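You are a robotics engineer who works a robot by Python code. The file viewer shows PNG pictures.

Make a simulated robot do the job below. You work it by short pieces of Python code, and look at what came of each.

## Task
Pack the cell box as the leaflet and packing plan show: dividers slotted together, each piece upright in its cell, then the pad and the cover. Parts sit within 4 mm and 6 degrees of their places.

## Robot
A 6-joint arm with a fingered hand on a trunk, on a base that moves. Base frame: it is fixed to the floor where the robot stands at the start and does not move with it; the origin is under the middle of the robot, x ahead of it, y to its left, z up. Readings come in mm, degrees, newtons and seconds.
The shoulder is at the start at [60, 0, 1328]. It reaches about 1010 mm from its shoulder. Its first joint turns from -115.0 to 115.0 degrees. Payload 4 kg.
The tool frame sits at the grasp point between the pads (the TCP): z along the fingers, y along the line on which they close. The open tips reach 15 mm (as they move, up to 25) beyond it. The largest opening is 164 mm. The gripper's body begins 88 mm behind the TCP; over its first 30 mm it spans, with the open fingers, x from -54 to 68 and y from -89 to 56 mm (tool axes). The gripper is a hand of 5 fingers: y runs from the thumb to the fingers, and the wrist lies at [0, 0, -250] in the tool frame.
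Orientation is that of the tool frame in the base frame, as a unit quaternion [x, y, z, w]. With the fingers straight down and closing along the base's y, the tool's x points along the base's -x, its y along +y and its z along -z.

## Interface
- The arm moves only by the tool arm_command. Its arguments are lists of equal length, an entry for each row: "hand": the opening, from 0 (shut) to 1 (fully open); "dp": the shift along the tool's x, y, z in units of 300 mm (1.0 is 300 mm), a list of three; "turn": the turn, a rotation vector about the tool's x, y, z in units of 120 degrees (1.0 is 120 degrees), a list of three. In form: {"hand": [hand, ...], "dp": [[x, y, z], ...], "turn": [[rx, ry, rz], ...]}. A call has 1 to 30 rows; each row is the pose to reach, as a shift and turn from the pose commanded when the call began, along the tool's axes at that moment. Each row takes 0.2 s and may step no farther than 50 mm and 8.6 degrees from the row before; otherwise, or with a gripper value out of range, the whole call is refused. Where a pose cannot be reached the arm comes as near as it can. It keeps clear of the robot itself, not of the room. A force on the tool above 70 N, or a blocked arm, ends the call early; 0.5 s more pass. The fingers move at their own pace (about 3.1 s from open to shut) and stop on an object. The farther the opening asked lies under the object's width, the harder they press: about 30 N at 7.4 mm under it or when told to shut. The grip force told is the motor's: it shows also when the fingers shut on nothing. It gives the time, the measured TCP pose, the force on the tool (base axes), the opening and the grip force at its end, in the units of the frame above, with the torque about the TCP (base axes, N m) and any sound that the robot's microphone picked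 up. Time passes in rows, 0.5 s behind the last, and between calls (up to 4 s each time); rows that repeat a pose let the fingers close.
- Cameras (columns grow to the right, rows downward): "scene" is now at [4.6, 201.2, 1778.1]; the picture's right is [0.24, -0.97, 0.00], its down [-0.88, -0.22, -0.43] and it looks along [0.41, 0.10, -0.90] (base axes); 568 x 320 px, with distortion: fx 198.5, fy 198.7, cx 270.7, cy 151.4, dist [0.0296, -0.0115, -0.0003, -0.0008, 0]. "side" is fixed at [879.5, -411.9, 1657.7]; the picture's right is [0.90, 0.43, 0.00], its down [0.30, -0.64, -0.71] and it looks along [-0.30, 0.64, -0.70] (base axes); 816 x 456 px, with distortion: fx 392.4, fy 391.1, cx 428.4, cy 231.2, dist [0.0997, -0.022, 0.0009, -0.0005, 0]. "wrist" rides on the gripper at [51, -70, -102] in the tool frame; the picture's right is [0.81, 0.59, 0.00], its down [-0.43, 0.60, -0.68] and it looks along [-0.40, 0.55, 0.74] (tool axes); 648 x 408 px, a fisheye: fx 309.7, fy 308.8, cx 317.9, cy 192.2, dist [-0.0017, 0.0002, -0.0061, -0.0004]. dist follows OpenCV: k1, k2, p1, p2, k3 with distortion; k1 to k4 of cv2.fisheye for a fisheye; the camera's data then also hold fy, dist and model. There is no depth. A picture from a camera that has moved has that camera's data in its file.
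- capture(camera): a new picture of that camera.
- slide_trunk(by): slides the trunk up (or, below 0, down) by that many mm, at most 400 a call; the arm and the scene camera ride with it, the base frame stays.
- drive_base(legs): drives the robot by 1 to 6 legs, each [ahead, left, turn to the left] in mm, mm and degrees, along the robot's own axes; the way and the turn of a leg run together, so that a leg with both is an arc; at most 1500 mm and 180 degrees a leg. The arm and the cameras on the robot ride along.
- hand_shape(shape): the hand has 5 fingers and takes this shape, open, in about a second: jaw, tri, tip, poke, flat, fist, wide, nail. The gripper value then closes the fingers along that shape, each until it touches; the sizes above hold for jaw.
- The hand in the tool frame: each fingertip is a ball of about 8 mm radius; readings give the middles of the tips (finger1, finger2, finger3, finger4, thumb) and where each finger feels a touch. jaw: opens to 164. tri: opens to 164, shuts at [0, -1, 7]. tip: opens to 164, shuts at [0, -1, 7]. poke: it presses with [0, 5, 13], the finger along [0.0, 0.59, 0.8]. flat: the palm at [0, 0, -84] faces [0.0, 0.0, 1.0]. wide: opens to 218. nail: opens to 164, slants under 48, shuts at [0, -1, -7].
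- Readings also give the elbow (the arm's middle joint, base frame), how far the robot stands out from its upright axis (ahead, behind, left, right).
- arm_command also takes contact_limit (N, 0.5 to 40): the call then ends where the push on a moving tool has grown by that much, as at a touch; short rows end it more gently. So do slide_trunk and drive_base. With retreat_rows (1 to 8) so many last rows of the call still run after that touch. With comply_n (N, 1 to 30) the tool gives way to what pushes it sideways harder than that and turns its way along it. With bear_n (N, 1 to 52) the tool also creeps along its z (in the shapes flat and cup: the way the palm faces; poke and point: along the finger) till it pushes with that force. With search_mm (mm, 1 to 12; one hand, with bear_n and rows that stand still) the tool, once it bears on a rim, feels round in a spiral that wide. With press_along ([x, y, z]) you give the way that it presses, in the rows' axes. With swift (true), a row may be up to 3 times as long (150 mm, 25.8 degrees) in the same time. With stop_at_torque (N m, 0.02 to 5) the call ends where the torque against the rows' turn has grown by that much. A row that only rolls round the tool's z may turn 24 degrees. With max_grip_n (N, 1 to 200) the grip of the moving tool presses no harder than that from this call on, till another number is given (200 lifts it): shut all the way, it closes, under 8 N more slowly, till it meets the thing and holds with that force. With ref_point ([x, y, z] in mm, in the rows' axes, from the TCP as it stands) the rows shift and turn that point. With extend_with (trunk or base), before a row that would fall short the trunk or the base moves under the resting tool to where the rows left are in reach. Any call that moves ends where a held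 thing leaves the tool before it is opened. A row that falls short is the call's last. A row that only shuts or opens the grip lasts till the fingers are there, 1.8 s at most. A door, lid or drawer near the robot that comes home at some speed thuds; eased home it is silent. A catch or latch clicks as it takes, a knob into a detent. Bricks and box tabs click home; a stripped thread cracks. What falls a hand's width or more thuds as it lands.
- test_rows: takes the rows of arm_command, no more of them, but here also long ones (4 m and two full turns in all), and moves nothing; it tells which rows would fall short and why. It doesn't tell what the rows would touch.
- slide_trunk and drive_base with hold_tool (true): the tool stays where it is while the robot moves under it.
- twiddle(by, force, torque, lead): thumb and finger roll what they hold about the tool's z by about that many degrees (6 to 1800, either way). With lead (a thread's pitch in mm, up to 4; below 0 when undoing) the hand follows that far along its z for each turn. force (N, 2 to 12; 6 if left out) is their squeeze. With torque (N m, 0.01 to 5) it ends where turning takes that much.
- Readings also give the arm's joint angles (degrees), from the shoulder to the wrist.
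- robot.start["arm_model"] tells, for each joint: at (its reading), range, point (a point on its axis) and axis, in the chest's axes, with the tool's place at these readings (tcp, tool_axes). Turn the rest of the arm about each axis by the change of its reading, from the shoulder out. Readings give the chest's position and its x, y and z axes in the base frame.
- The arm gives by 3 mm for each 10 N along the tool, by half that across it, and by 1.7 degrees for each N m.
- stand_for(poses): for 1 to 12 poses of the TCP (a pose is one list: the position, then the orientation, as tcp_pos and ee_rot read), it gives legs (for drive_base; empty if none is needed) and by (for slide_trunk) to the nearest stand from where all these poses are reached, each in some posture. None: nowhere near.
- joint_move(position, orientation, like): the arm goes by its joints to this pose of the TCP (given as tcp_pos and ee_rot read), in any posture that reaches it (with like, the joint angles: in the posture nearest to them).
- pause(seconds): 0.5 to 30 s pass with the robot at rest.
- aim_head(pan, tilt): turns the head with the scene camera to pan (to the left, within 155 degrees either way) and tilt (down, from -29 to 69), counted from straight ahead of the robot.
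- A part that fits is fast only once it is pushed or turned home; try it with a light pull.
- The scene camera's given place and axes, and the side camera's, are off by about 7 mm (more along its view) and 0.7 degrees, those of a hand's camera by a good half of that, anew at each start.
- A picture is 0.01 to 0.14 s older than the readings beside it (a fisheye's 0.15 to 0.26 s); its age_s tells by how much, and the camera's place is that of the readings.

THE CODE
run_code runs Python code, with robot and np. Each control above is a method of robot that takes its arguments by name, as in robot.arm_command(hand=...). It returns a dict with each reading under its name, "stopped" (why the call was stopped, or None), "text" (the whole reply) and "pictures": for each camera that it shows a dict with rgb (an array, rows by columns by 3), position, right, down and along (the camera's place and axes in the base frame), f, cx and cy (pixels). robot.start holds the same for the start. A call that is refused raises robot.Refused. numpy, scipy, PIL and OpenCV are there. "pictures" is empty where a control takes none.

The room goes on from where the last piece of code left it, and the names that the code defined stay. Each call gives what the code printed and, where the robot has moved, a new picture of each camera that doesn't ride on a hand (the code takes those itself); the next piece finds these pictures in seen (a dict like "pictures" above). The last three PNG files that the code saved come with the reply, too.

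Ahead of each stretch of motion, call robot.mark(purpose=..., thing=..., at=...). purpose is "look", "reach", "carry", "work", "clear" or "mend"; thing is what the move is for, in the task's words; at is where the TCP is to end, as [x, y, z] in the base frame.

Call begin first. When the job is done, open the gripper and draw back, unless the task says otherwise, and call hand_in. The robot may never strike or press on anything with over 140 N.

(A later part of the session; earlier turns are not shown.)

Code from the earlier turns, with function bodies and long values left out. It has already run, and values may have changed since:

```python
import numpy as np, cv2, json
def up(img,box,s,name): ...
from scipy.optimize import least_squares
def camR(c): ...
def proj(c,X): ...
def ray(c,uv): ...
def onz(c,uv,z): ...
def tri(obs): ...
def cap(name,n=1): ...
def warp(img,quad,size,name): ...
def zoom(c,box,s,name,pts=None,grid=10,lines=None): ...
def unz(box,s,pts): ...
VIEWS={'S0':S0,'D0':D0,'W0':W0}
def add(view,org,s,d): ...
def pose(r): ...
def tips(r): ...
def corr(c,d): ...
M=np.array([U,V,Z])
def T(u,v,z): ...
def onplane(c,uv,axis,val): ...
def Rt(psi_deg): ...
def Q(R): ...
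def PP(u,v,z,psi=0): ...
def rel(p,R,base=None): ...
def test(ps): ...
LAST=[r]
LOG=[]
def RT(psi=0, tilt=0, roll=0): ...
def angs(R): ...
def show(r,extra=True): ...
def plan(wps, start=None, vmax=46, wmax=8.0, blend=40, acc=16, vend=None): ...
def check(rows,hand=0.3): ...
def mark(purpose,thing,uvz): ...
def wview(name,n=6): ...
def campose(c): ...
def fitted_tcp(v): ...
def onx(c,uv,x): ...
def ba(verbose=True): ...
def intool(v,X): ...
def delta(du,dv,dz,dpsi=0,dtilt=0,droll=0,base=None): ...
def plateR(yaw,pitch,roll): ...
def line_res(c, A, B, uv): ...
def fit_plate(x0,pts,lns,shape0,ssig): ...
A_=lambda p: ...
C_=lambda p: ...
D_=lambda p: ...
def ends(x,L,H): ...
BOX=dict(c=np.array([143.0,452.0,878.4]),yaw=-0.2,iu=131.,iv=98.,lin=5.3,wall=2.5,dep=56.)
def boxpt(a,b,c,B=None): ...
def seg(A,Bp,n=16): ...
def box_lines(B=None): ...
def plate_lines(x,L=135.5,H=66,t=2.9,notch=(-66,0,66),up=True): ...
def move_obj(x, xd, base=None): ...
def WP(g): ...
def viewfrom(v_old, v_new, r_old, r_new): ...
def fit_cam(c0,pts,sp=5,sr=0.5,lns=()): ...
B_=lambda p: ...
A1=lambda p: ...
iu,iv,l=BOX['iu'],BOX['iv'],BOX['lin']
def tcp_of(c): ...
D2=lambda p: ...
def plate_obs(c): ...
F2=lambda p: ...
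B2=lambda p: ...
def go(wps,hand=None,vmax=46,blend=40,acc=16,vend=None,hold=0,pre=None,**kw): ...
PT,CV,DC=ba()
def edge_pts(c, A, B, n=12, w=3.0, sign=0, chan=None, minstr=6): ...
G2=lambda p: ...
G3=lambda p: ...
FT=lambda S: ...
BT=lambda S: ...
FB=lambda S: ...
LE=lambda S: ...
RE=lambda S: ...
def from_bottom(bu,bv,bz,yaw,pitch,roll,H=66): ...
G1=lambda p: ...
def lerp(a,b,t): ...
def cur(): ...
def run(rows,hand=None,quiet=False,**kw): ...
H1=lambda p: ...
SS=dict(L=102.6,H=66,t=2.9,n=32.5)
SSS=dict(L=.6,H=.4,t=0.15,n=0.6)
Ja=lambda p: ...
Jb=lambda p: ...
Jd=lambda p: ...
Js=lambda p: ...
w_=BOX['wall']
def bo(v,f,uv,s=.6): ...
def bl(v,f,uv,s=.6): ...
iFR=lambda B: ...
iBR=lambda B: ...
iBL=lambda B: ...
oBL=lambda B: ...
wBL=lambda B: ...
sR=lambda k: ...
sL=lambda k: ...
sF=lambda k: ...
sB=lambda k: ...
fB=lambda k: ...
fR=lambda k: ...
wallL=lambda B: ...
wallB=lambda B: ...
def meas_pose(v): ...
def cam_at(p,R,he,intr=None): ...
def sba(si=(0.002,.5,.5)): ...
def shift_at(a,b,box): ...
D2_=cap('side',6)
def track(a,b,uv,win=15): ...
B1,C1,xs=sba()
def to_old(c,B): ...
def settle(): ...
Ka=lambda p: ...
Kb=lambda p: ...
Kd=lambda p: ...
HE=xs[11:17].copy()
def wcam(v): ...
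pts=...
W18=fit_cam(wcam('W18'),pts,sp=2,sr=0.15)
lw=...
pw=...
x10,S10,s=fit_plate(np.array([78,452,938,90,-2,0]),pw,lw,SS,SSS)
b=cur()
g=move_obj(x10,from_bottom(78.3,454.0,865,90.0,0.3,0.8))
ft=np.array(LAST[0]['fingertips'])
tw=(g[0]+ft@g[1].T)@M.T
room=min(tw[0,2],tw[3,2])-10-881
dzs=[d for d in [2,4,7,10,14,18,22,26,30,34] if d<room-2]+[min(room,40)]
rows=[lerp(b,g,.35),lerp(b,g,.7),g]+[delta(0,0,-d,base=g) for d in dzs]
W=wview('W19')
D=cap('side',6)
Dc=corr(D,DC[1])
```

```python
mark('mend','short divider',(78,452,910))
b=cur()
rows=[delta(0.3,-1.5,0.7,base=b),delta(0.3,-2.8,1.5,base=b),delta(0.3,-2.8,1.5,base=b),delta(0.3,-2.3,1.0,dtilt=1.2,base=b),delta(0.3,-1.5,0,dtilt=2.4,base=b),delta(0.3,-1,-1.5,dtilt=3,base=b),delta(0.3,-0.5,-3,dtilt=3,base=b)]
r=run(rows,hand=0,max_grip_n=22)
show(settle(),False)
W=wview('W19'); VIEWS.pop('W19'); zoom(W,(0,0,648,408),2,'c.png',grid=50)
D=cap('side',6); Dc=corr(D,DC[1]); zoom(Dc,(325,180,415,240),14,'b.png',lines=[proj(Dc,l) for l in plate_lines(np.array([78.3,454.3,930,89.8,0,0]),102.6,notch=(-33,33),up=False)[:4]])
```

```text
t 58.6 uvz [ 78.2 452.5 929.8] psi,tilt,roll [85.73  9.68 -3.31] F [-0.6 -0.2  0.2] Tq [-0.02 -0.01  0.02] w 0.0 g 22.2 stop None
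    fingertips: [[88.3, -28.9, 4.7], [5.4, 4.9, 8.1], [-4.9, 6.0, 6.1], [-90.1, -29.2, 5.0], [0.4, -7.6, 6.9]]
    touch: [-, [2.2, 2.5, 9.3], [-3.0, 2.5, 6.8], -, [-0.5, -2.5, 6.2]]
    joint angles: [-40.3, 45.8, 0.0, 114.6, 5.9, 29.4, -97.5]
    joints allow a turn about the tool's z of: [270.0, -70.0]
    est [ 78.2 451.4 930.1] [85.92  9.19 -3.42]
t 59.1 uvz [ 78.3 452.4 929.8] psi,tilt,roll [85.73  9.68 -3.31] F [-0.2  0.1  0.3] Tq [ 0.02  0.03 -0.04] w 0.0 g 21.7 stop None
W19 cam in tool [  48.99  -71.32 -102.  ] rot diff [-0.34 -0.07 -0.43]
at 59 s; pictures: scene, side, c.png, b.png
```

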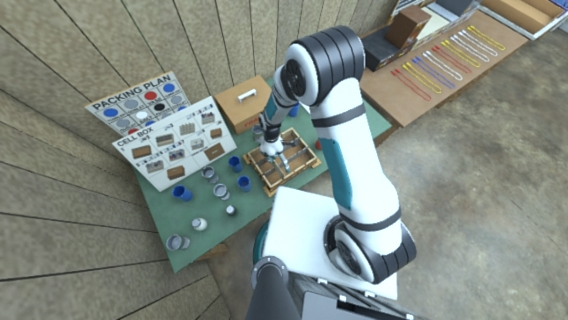

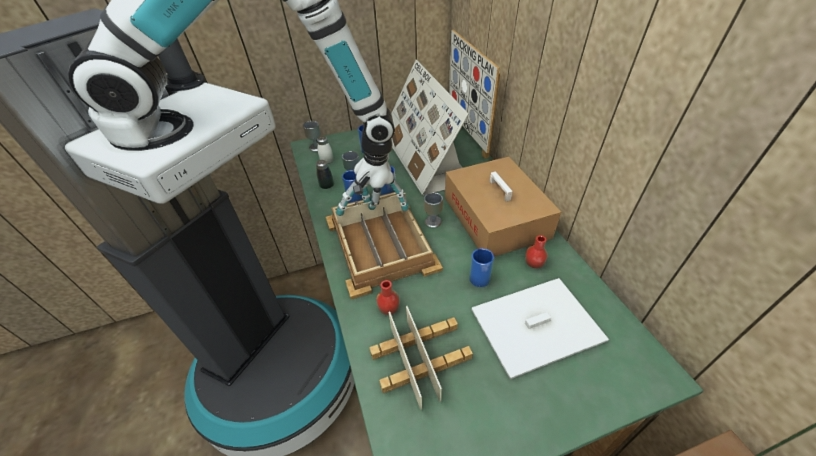

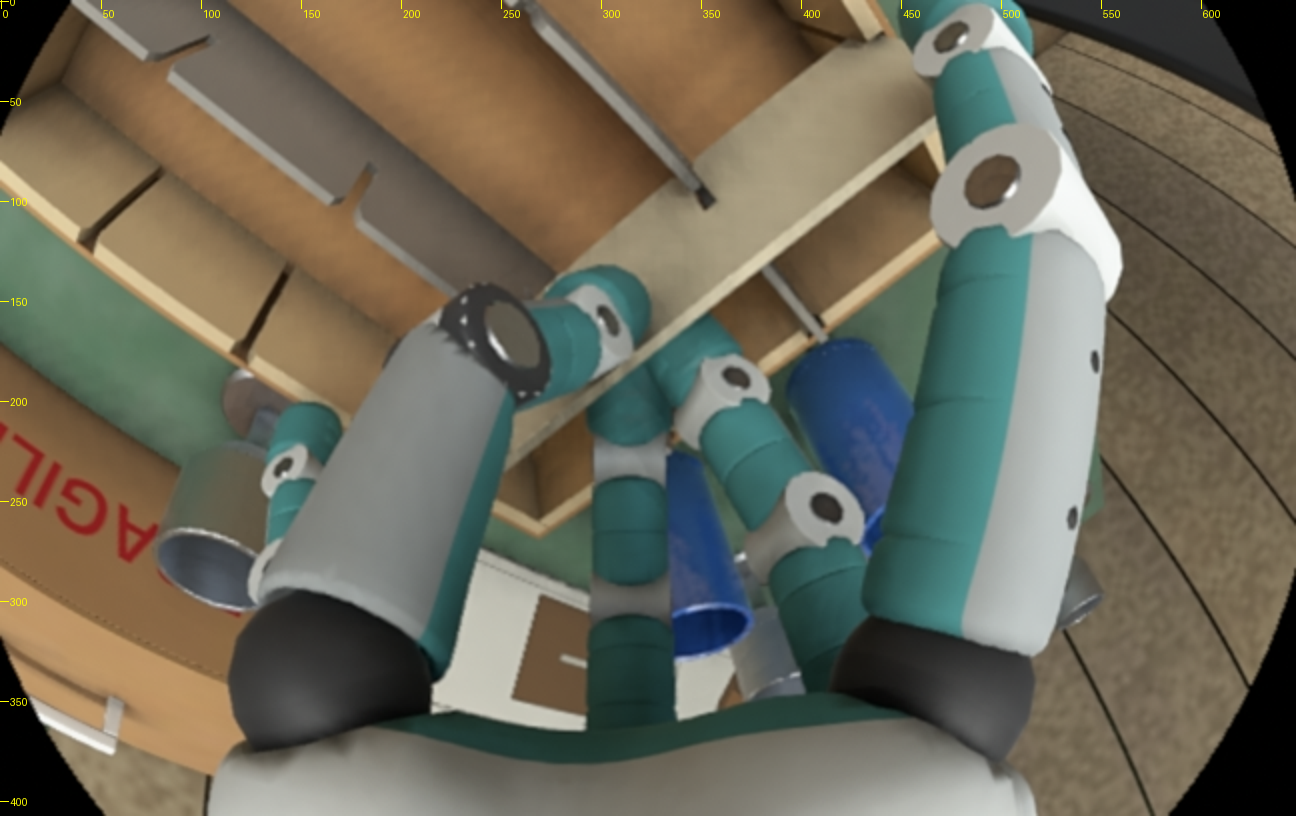

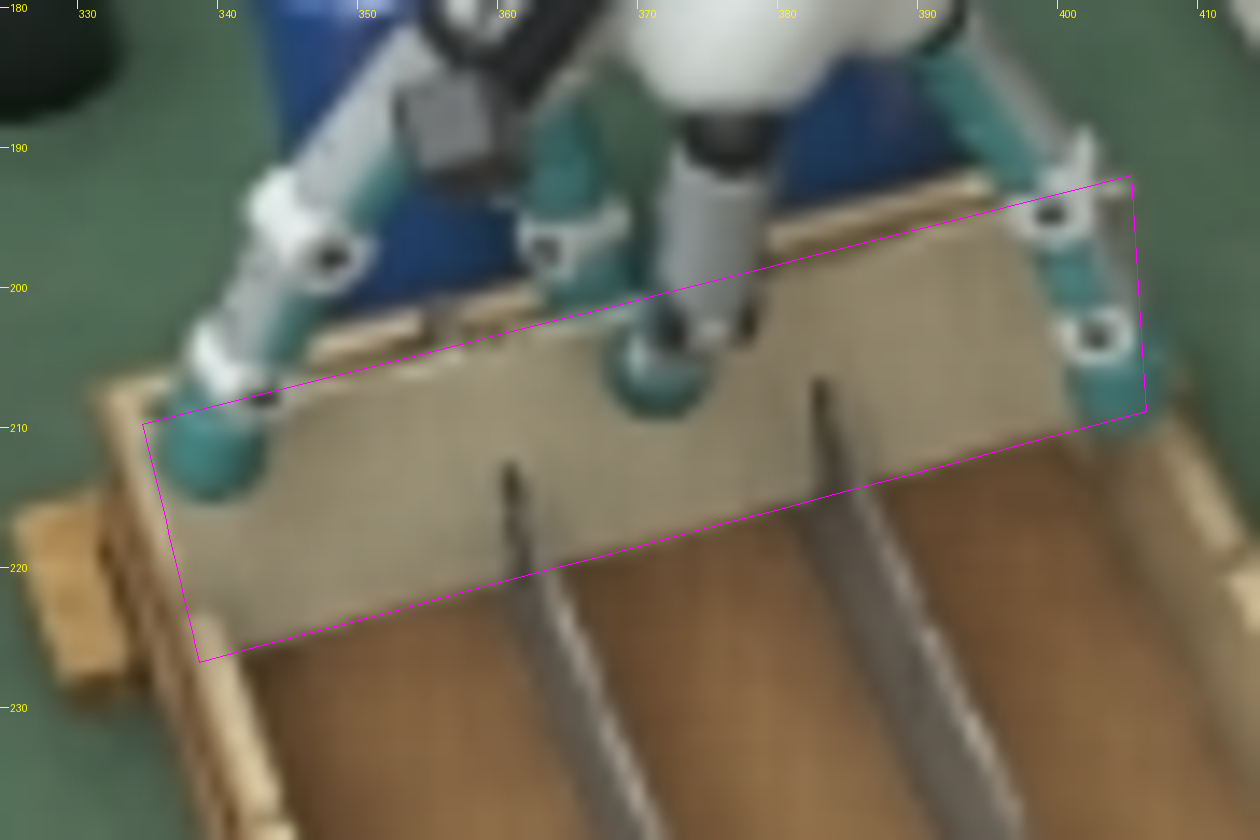

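```python
mark('carry','short divider',(78,452,908))
b=cur()
rows=[delta(0,0,-d,dtilt=-t,base=b) for d,t in [(3,0),(7,0),(11,.3),(15,.8),(19,1.4),(22,2)]]
r=run(rows,hand=0,contact_limit=5)
if not r['stopped']:
    mark('clear','short divider',(78,452,950))
    r=run([cur()],hand=[24/164])
D=cap('side',6); Dc=corr(D,DC[1]); zoom(Dc,(325,180,415,240),14,'b.png',lines=[proj(Dc,l) for l in plate_lines(np.array([78.3,454.3,890,89.8,0,0]),102.6,notch=(-33,33),up=False)[:4]])
```

```text
t 60.6 uvz [ 77.9 453.3 920. ] psi,tilt,roll [85.57  9.47 -3.21] F [-0.3  0.2  0.3] Tq [ 0.01 -0.01  0.  ] w 0.0 g 21.9 stop stopped in row 5: the force on the tool changed by as much as was asked; the commanded pose now lies on the row's line, as far along as the tool got
    fingertips: [[88.3, -28.9, 4.7], [5.4, 4.9, 8.1], [-4.9, 5.8, 6.8], [-90.1, -29.2, 5.0], [0.4, -7.6, 6.9]]
    touch: [-, [3.2, 2.3, 8.0], [-3.0, 3.6, 6.9], -, [0.4, -2.9, 7.2]]
    joint angles: [-40.4, 47.5, 0.0, 113.7, 6.0, 28.4, -97.5]
    joints allow a turn about the tool's z of: [270.0, -70.0]
    stopped in row 5: the force on the tool changed by as much as was asked; the commanded pose now lies on the row's line, as far along as the tool got
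    est [ 78.1 451.9 920.2] [85.81  9.13 -3.36]
at 61 s; pictures: scene, side, b.png
```

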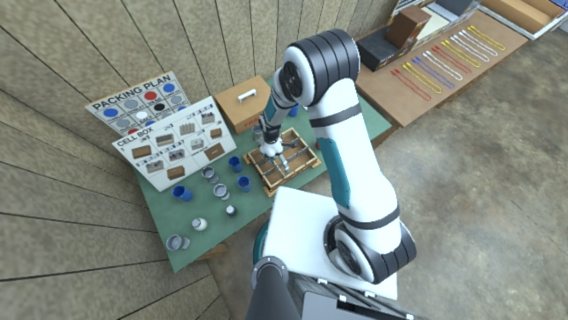

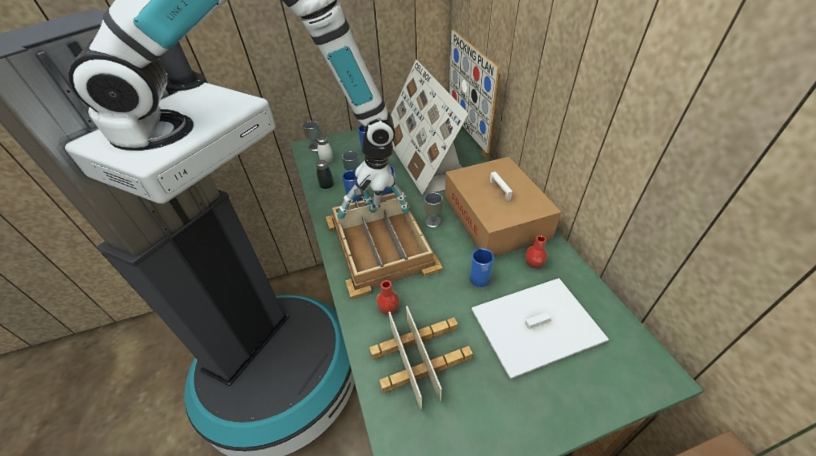

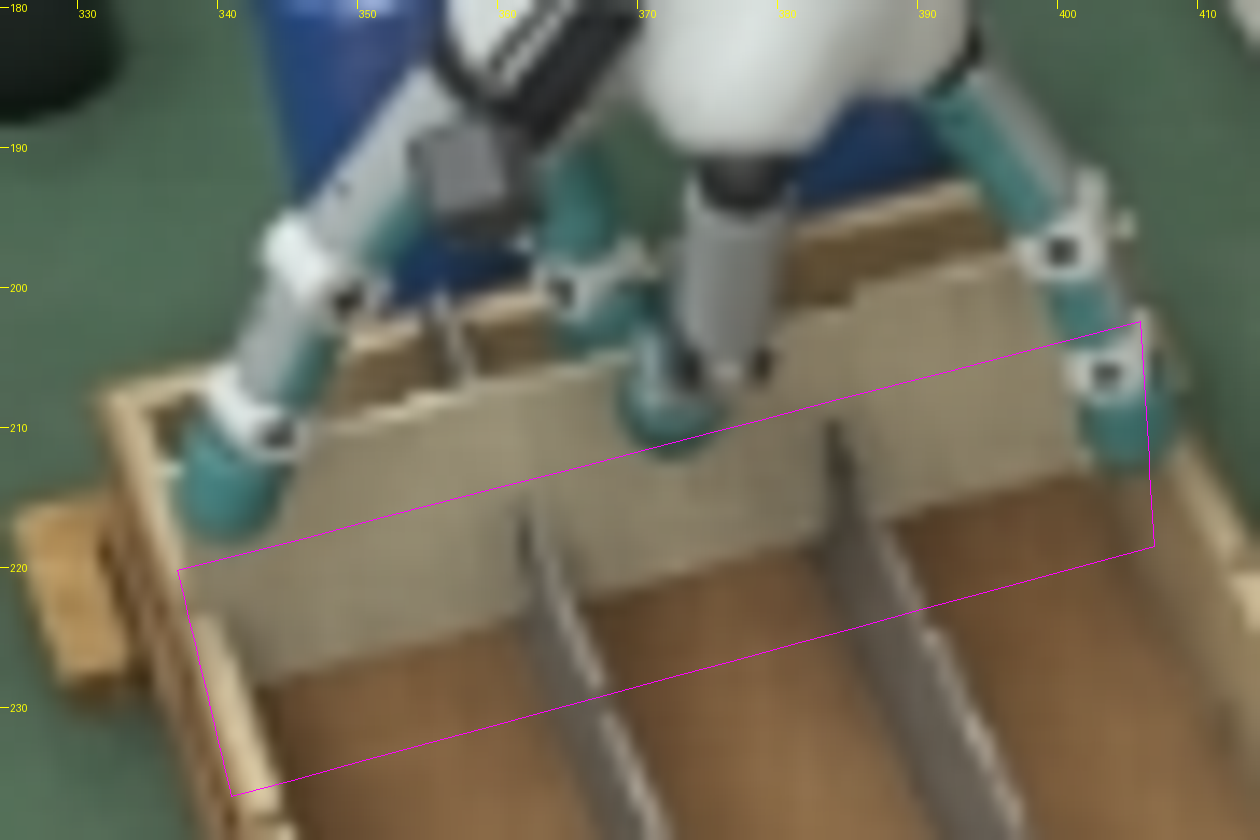

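```python
show(settle(),False)
W=wview('W20'); VIEWS.pop('W20'); zoom(W,(0,0,648,408),2,'c.png',grid=50)
zoom(W,(290,50,430,180),8,'a.png',grid=20)
```

```text
t 61.2 uvz [ 77.9 452.7 919.9] psi,tilt,roll [85.43  9.2  -2.97] F [ 0.3 -0.  -0.1] Tq [-0.06 -0.    0.  ] w 0.0 g 21.9 stop None
W20 cam in tool [  49.57  -70.72 -102.  ] rot diff [-0.17  0.34 -0.11]
at 61 s; pictures: scene, side, c.png, a.png
```

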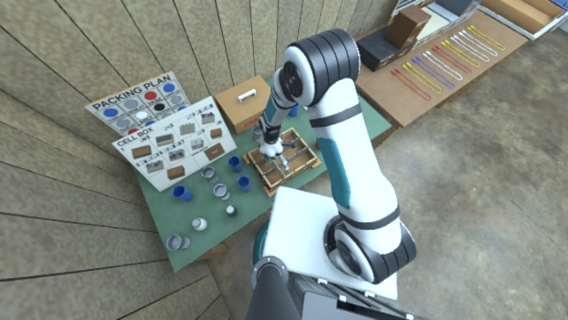

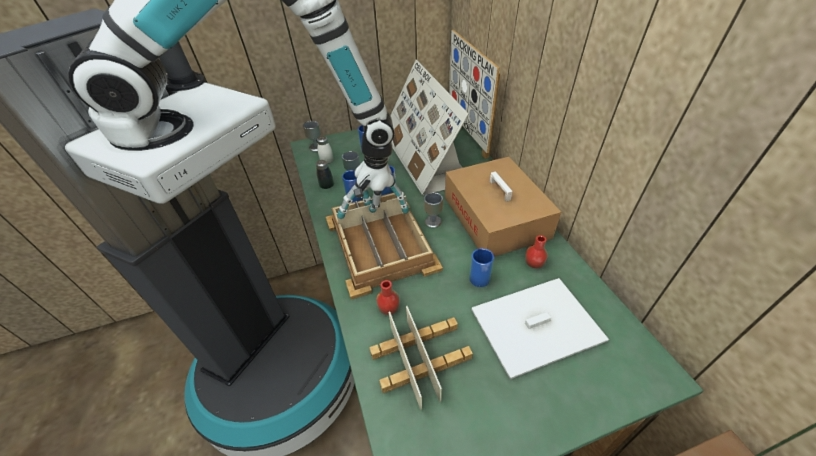

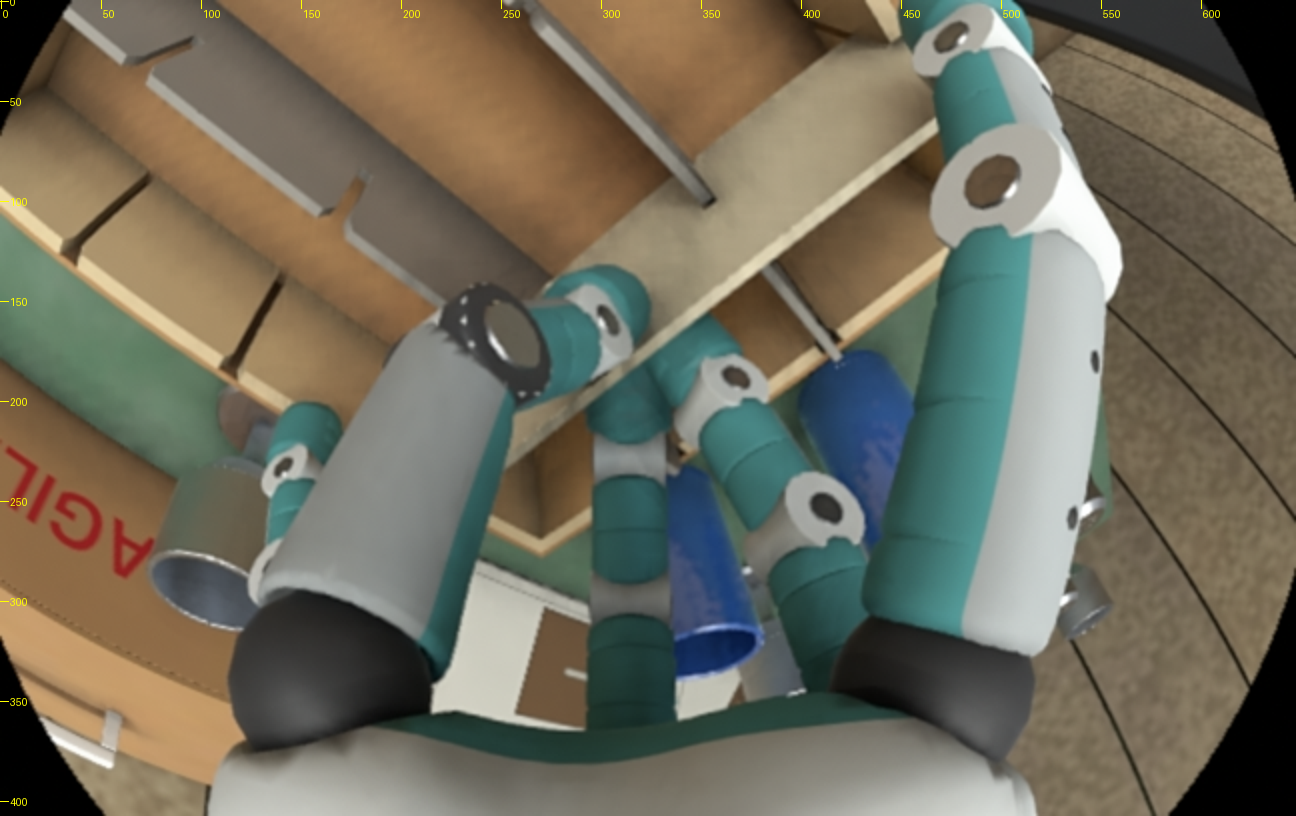

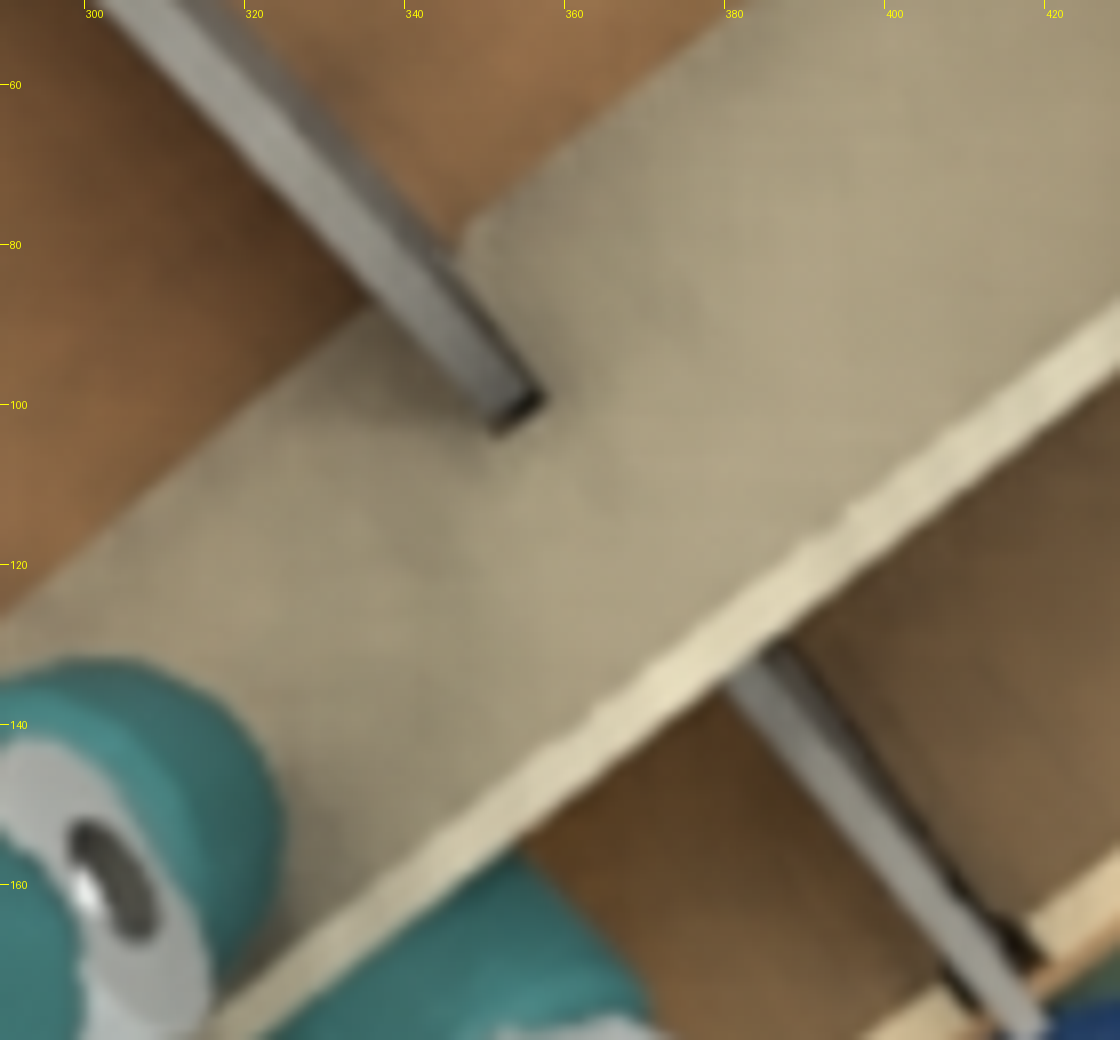

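```python
mark('carry','short divider',(78,452,908))
b=cur()
rows=[delta(0,0,-d,dtilt=-t,base=b) for d,t in [(2,0.2),(4,.5),(6,.8),(8,1.2),(10,1.6),(12,2)]]
r=run(rows,hand=0,contact_limit=9)
if not r['stopped']:
    mark('clear','short divider',(78,452,950))
    r=run([cur()],hand=[24/164])
D=cap('side',6); Dc=corr(D,DC[1]); zoom(Dc,(325,180,415,240),14,'b.png',lines=[proj(Dc,l) for l in plate_lines(np.array([78.3,454.3,890,89.8,0,0]),102.6,notch=(-33,33),up=False)[:4]])
```

```text
t 62.9 uvz [ 79.1 453.  908.1] psi,tilt,roll [85.58  7.17 -3.42] F [-3.  -0.1  0.4] Tq [-0.05 -0.01  0.01] w 0.0 g 22.0 stop None
    fingertips: [[88.3, -28.9, 4.7], [5.4, 4.9, 8.1], [-4.9, 5.8, 6.8], [-90.1, -29.2, 5.0], [0.4, -7.6, 6.9]]
    touch: [-, [2.8, 1.7, 9.3], [-3.4, 2.9, 6.8], -, [-0.1, -3.4, 8.0]]
    joint angles: [-40.3, 48.4, 0.0, 115.0, 7.7, 24.0, -99.4]
    joints allow a turn about the tool's z of: [270.0, -70.0]
    est [ 78.1 451.9 908.2] [85.69  7.13 -3.34]
t 65.0 uvz [ 79.8 453.  908.2] psi,tilt,roll [85.46  7.11 -3.26] F [ 0.1 -0.3  0. ] Tq [-0.04  0.01  0.02] w 23.8 g 0.0 stop None
    mean force: [-0.52, 0.57, -0.16]
    fingertips: [[110.4, -36.1, -9.5], [12.3, 15.1, 7.0], [-12.4, 15.4, 6.5], [-108.7, -36.4, -6.9], [0.2, -19.8, 7.8]]
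    joint angles: [-40.3, 48.4, 0.0, 115.0, 7.6, 23.9, -99.2]
    joints allow a turn about the tool's z of: [270.0, -70.0]
    est [ 78.6 452.3 908.2] [85.62  7.12 -3.32]
at 65 s; pictures: scene, side, b.png
```

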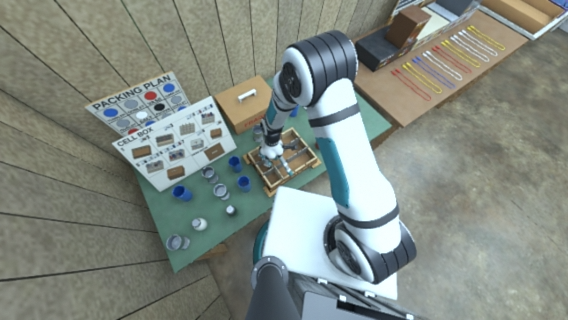

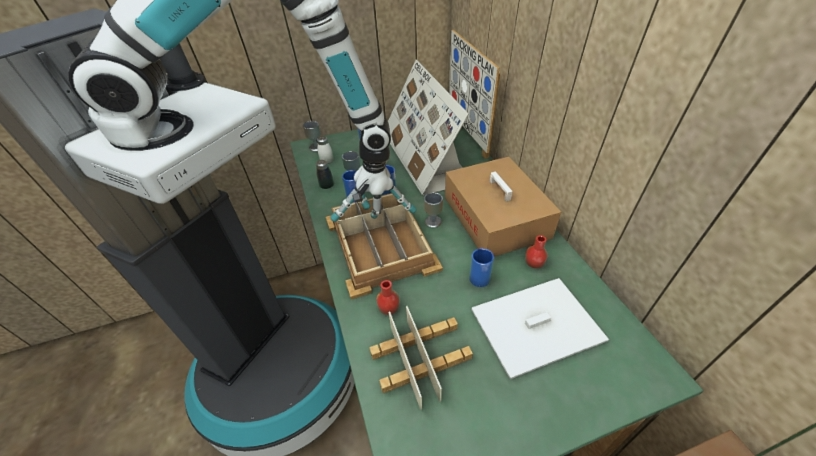

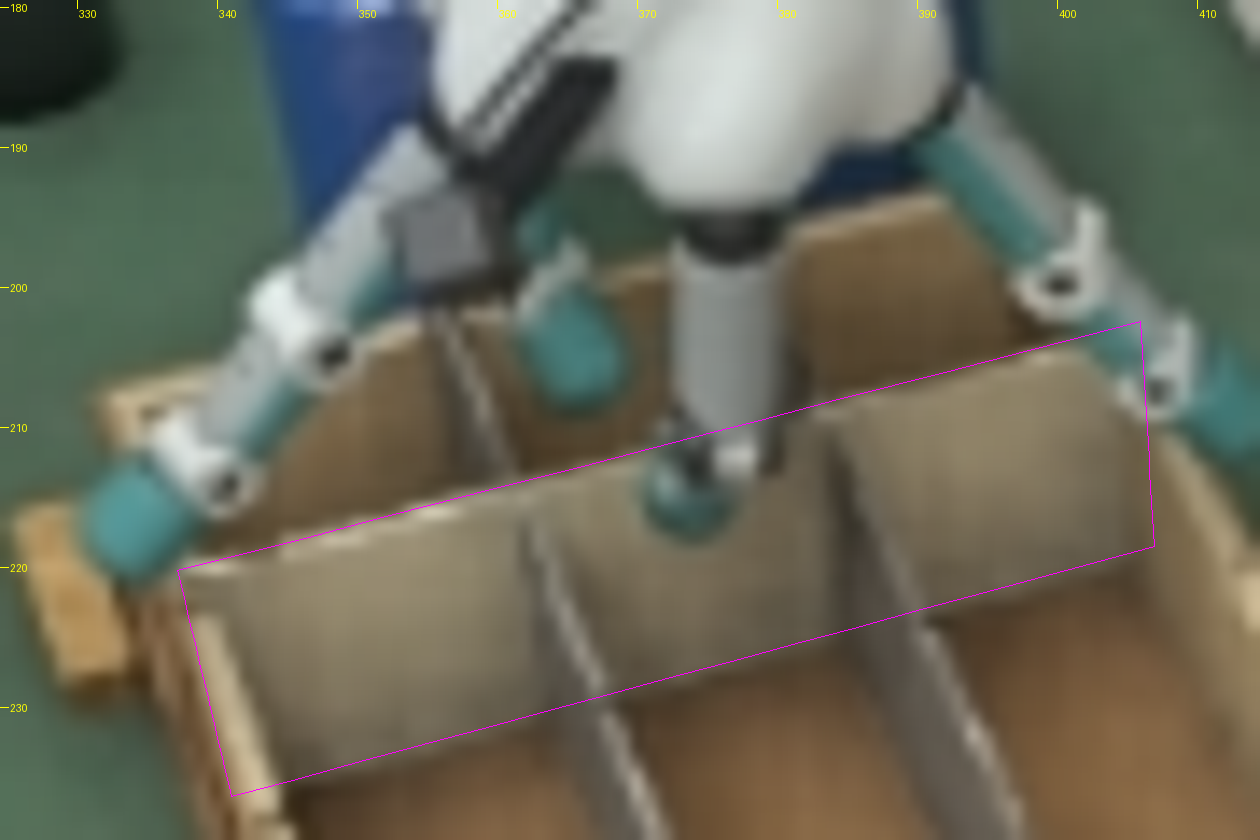

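```python
mark('reach','short divider',(524,394,887))
R0=RT(-0.4,0)
r=go([((82,452,955),RT(82,5,-2)),((490,398,955),RT(3,0)),((524,394,940),R0),((524,394,909),R0)],hand=lambda p,i,n:(24 if i<3 else 18)/164,blend=30,vend=6)
settle(); W=wview('W21'); zoom(W,(0,0,648,408),2,'c.png',pts=proj(W,np.array(list(PT.values()))),grid=50)
zoom(W,(220,10,520,300),3.5,'a.png',grid=20)
```

```text
t 68.7 uvz [525.3 396.8 909.2] psi,tilt,roll [-0.49  0.    0.  ] F [0.3 0.4 0. ] Tq [0.01 0.01 0.03] w 18.5 g 0.1 stop None
    fingertips: [[112.5, -36.9, -11.1], [10.0, 14.3, 5.6], [-10.1, 14.0, 6.2], [-110.1, -35.9, -9.5], [0.6, -17.3, 5.9]]
    joint angles: [6.6, 61.0, 0.0, 83.1, 0.1, 35.8, -53.3]
    joints allow a turn about the tool's z of: [220.0, -120.0]
    est [524.4 394.9 909.1] [-0.43  0.    0.  ]
W21 cam in tool [  50.09  -69.12 -100.54] rot diff [-0.04 -0.1  -0.06]
at 69 s; pictures: scene, side, c.png, a.png
```

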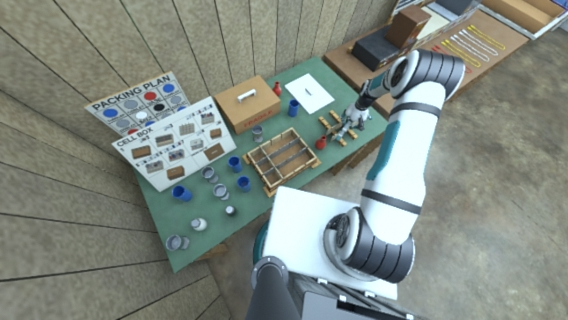

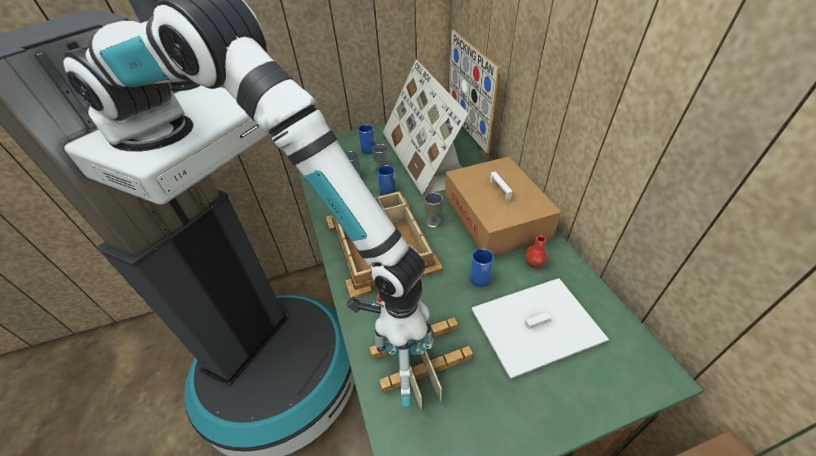

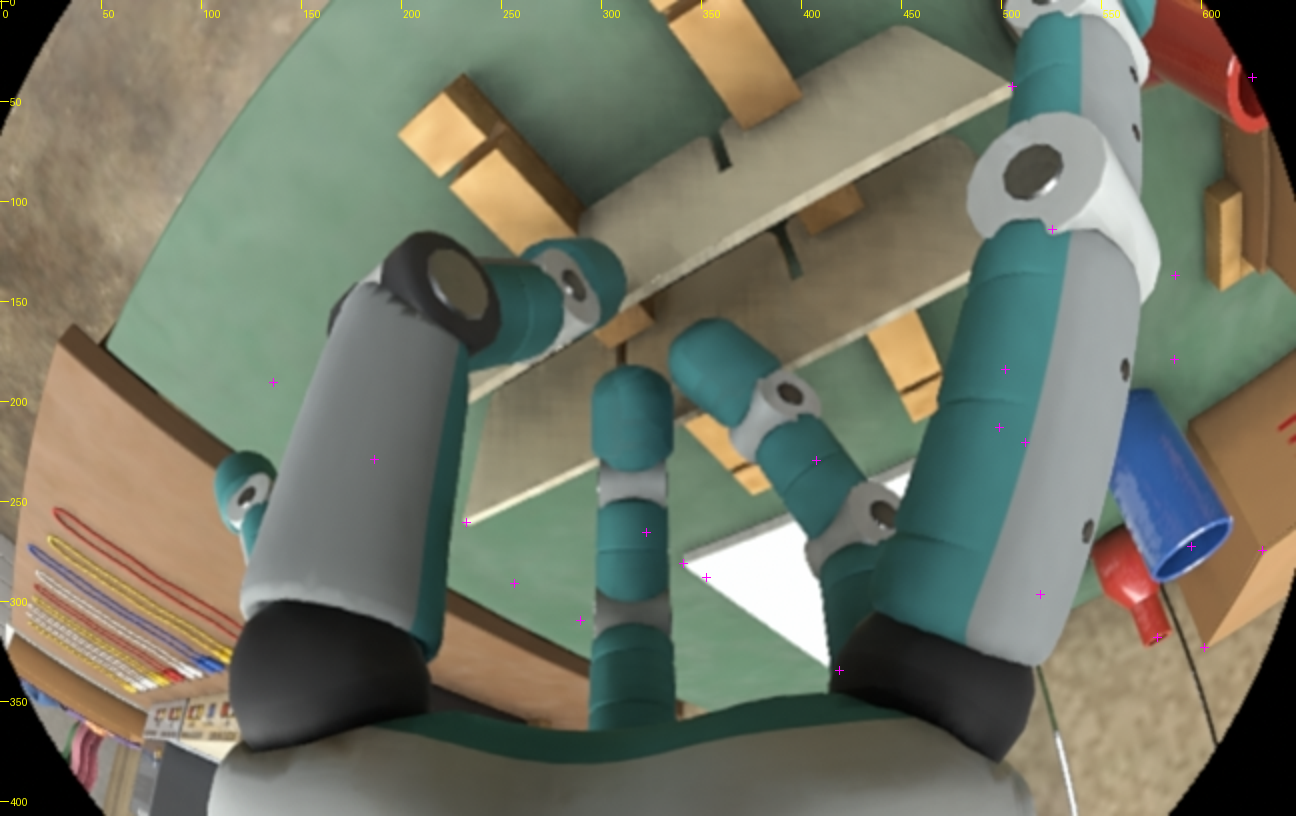

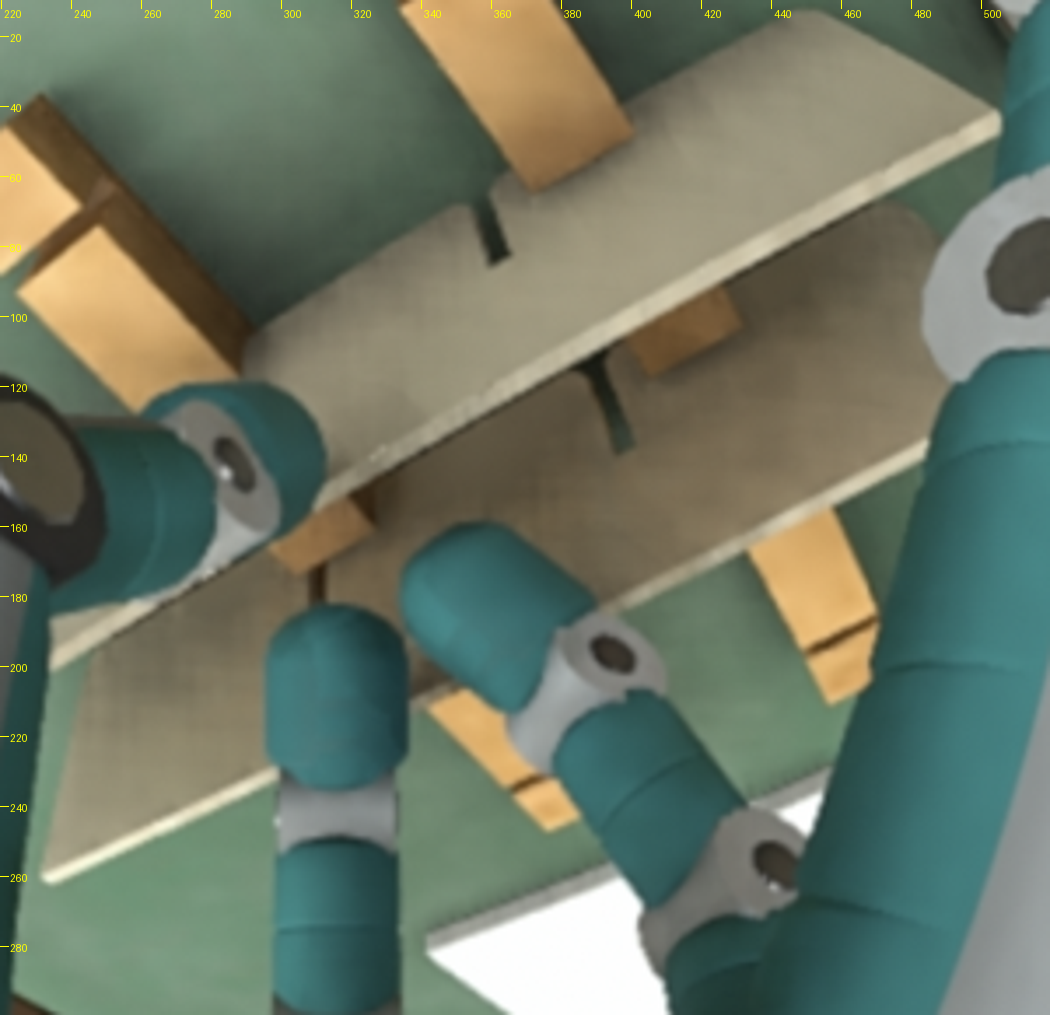

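```python
def fit_plate(x0,pts,lns,shape0,ssig,xs_=(10,10,10,5,5,5)):
    keys=list(shape0)
    def res(x):
        R=plateR(*x[3:6]); p=T(*x[:3]); S=dict(zip(keys,x[6:])); r=[]
        for c,f,uv,s in pts: r.append((proj(c,p+R@np.array(f(S)))[0]-uv)/s)
        for c,f,uv,s in lns:
            A,B=f(S); r.append(line_res(c,p+R@np.array(A),p+R@np.array(B),uv)/s)
        r.append([(S[k]-shape0[k])/ssig[k] for k in keys]); r.append((x[:6]-x0)/np.array(xs_))
        return np.concatenate(r)
    s=least_squares(res,np.r_[x0,[shape0[k] for k in keys]],loss='soft_l1',f_scale=2)
    cov=np.linalg.inv(s.jac.T@s.jac)
    print('pose',s.x[:6].round(2),'sd',np.sqrt(np.diag(cov))[:6].round(2),'cost',round(s.cost,1),'max',np.abs(s.fun).max().round(1))
    return s.x[:6],dict(zip(keys,s.x[6:])),s
np.set_printoptions(suppress=True)
p,R=meas_pose('W21'); c=cam_at(p,R,HE)
l_=[(c,FT,H1([(995,113),(650,298),(340,470),(53,653)]),.6),(c,BT,H1([(1000,132),(640,323),(330,503),(50,671)]),.6),(c,FB,H1([(795,11),(630,101),(450,208),(255,334)]),.6),(c,LE,H1([(845,24),(990,109)]),.6)]
p_=[(c,lambda S:(-33,-S['t']/2,-S['n']),H1([(501,263)])[0],.8)]
x,S7,s=fit_plate(np.array([523.3,392.5,891.5,-.3,0,0]),p_,l_,SS,SSS,(10,10,1.5,1,.2,1))
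print('top middle in tool',((T(*x[:3])-p)@R).round(1),(M@p).round(1))
```

```text
pose [523.77 392.67 891.21  -0.33   0.04  -0.21] sd [0.39 0.6  1.06 0.15 0.19 0.29] cost 2.8 max 1.9
top middle in tool [ 1.3 -3.8 17.3] [525.1 396.4 908.5]
at 69 s; pictures: none, as the robot has not moved
```

```python
b=cur()
rows=[delta(-0.6,-2.5,-7,base=b),delta(-1.3,-3.4,-15,base=b)]+[delta(-1.3,-3.4,-20,base=b)]*5
r=run(rows,hand=[18/164,18/164,16/164,14/164,0,0,0],max_grip_n=15)
def held(r): 
    t=[l for l in r['text'].split('\n') if l.startswith('touch')]
    return bool(t) and t[0].count('[')>=4
if held(r):
    mark('carry','short divider',(144.6,454.3,905))
    p,R=cur(); q=M@p; R1=RT(89.8,0)
    r=go([((q[0],q[1],935),R),((q[0]-20,q[1]+3,1000),RT(8,0)),((185,448,1000),RT(80,0)),((144.6,453.5,985),R1),((144.6,453.5,964),R1)],hand=0,blend=30,acc=10,vend=4)
    settle(); W=wview('W22')
    D=cap('side',8); Dc=corr(D,DC[1]); zoom(Dc,(330,180,425,250),13,'c.png')
    zoom(W,(0,0,310,210),4,'a.png',grid=20)
    zoom(W,(240,0,480,260),4,'b.png',grid=20)
```

```text
t 72.2 uvz [522.8 393.6 890.9] psi,tilt,roll [-0.49  0.    0.  ] F [0.1 0.9 0.4] Tq [ 0.03  0.01 -0.02] w 0.0 g 14.8 stop None
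    mean force: [0.22, 0.32, 0.4]
    fingertips: [[97.0, -32.0, 0.8], [6.0, 6.7, 7.9], [-5.8, 7.2, 7.6], [-98.9, -32.0, 0.7], [-0.2, -6.9, 4.8]]
    touch: [-, [3.9, 4.1, 7.8], [-4.2, 4.2, 8.4], -, [0.2, -1.0, 5.1]]
    joint angles: [6.7, 62.9, 0.0, 82.9, 0.1, 34.1, -53.5]
    joints allow a turn about the tool's z of: [220.0, -120.0]
    est [523.  392.1 889.6] [-0.45  0.    0.  ]
t 76.3 uvz [144.4 452.7 964.1] psi,tilt,roll [89.82  0.03  0.36] F [-0.9  0.2 -0.1] Tq [0.02 0.01 0.02] w 0.0 g 14.4 stop None
    fingertips: [[89.9, -28.3, 6.0], [6.0, 7.7, 8.2], [-6.3, 8.2, 8.5], [-96.7, -31.9, 2.0], [-0.2, -6.9, 4.8]]
    touch: [-, [4.0, 4.0, 7.1], [-3.4, 3.8, 6.0], -, [0.0, -0.6, 5.8]]
    joint angles: [-33.5, 37.9, 0.0, 122.4, -0.7, 19.6, -102.6]
    joints allow a turn about the tool's z of: [270.0, -70.0]
    est [144.6 453.2 964. ] [89.8   0.01  0.11]
W22 cam in tool [  52.73  -69.06 -100.93] rot diff [-0.23  0.12 -0.06]
at 77 s; pictures: scene, side, c.png, a.png, b.png
```

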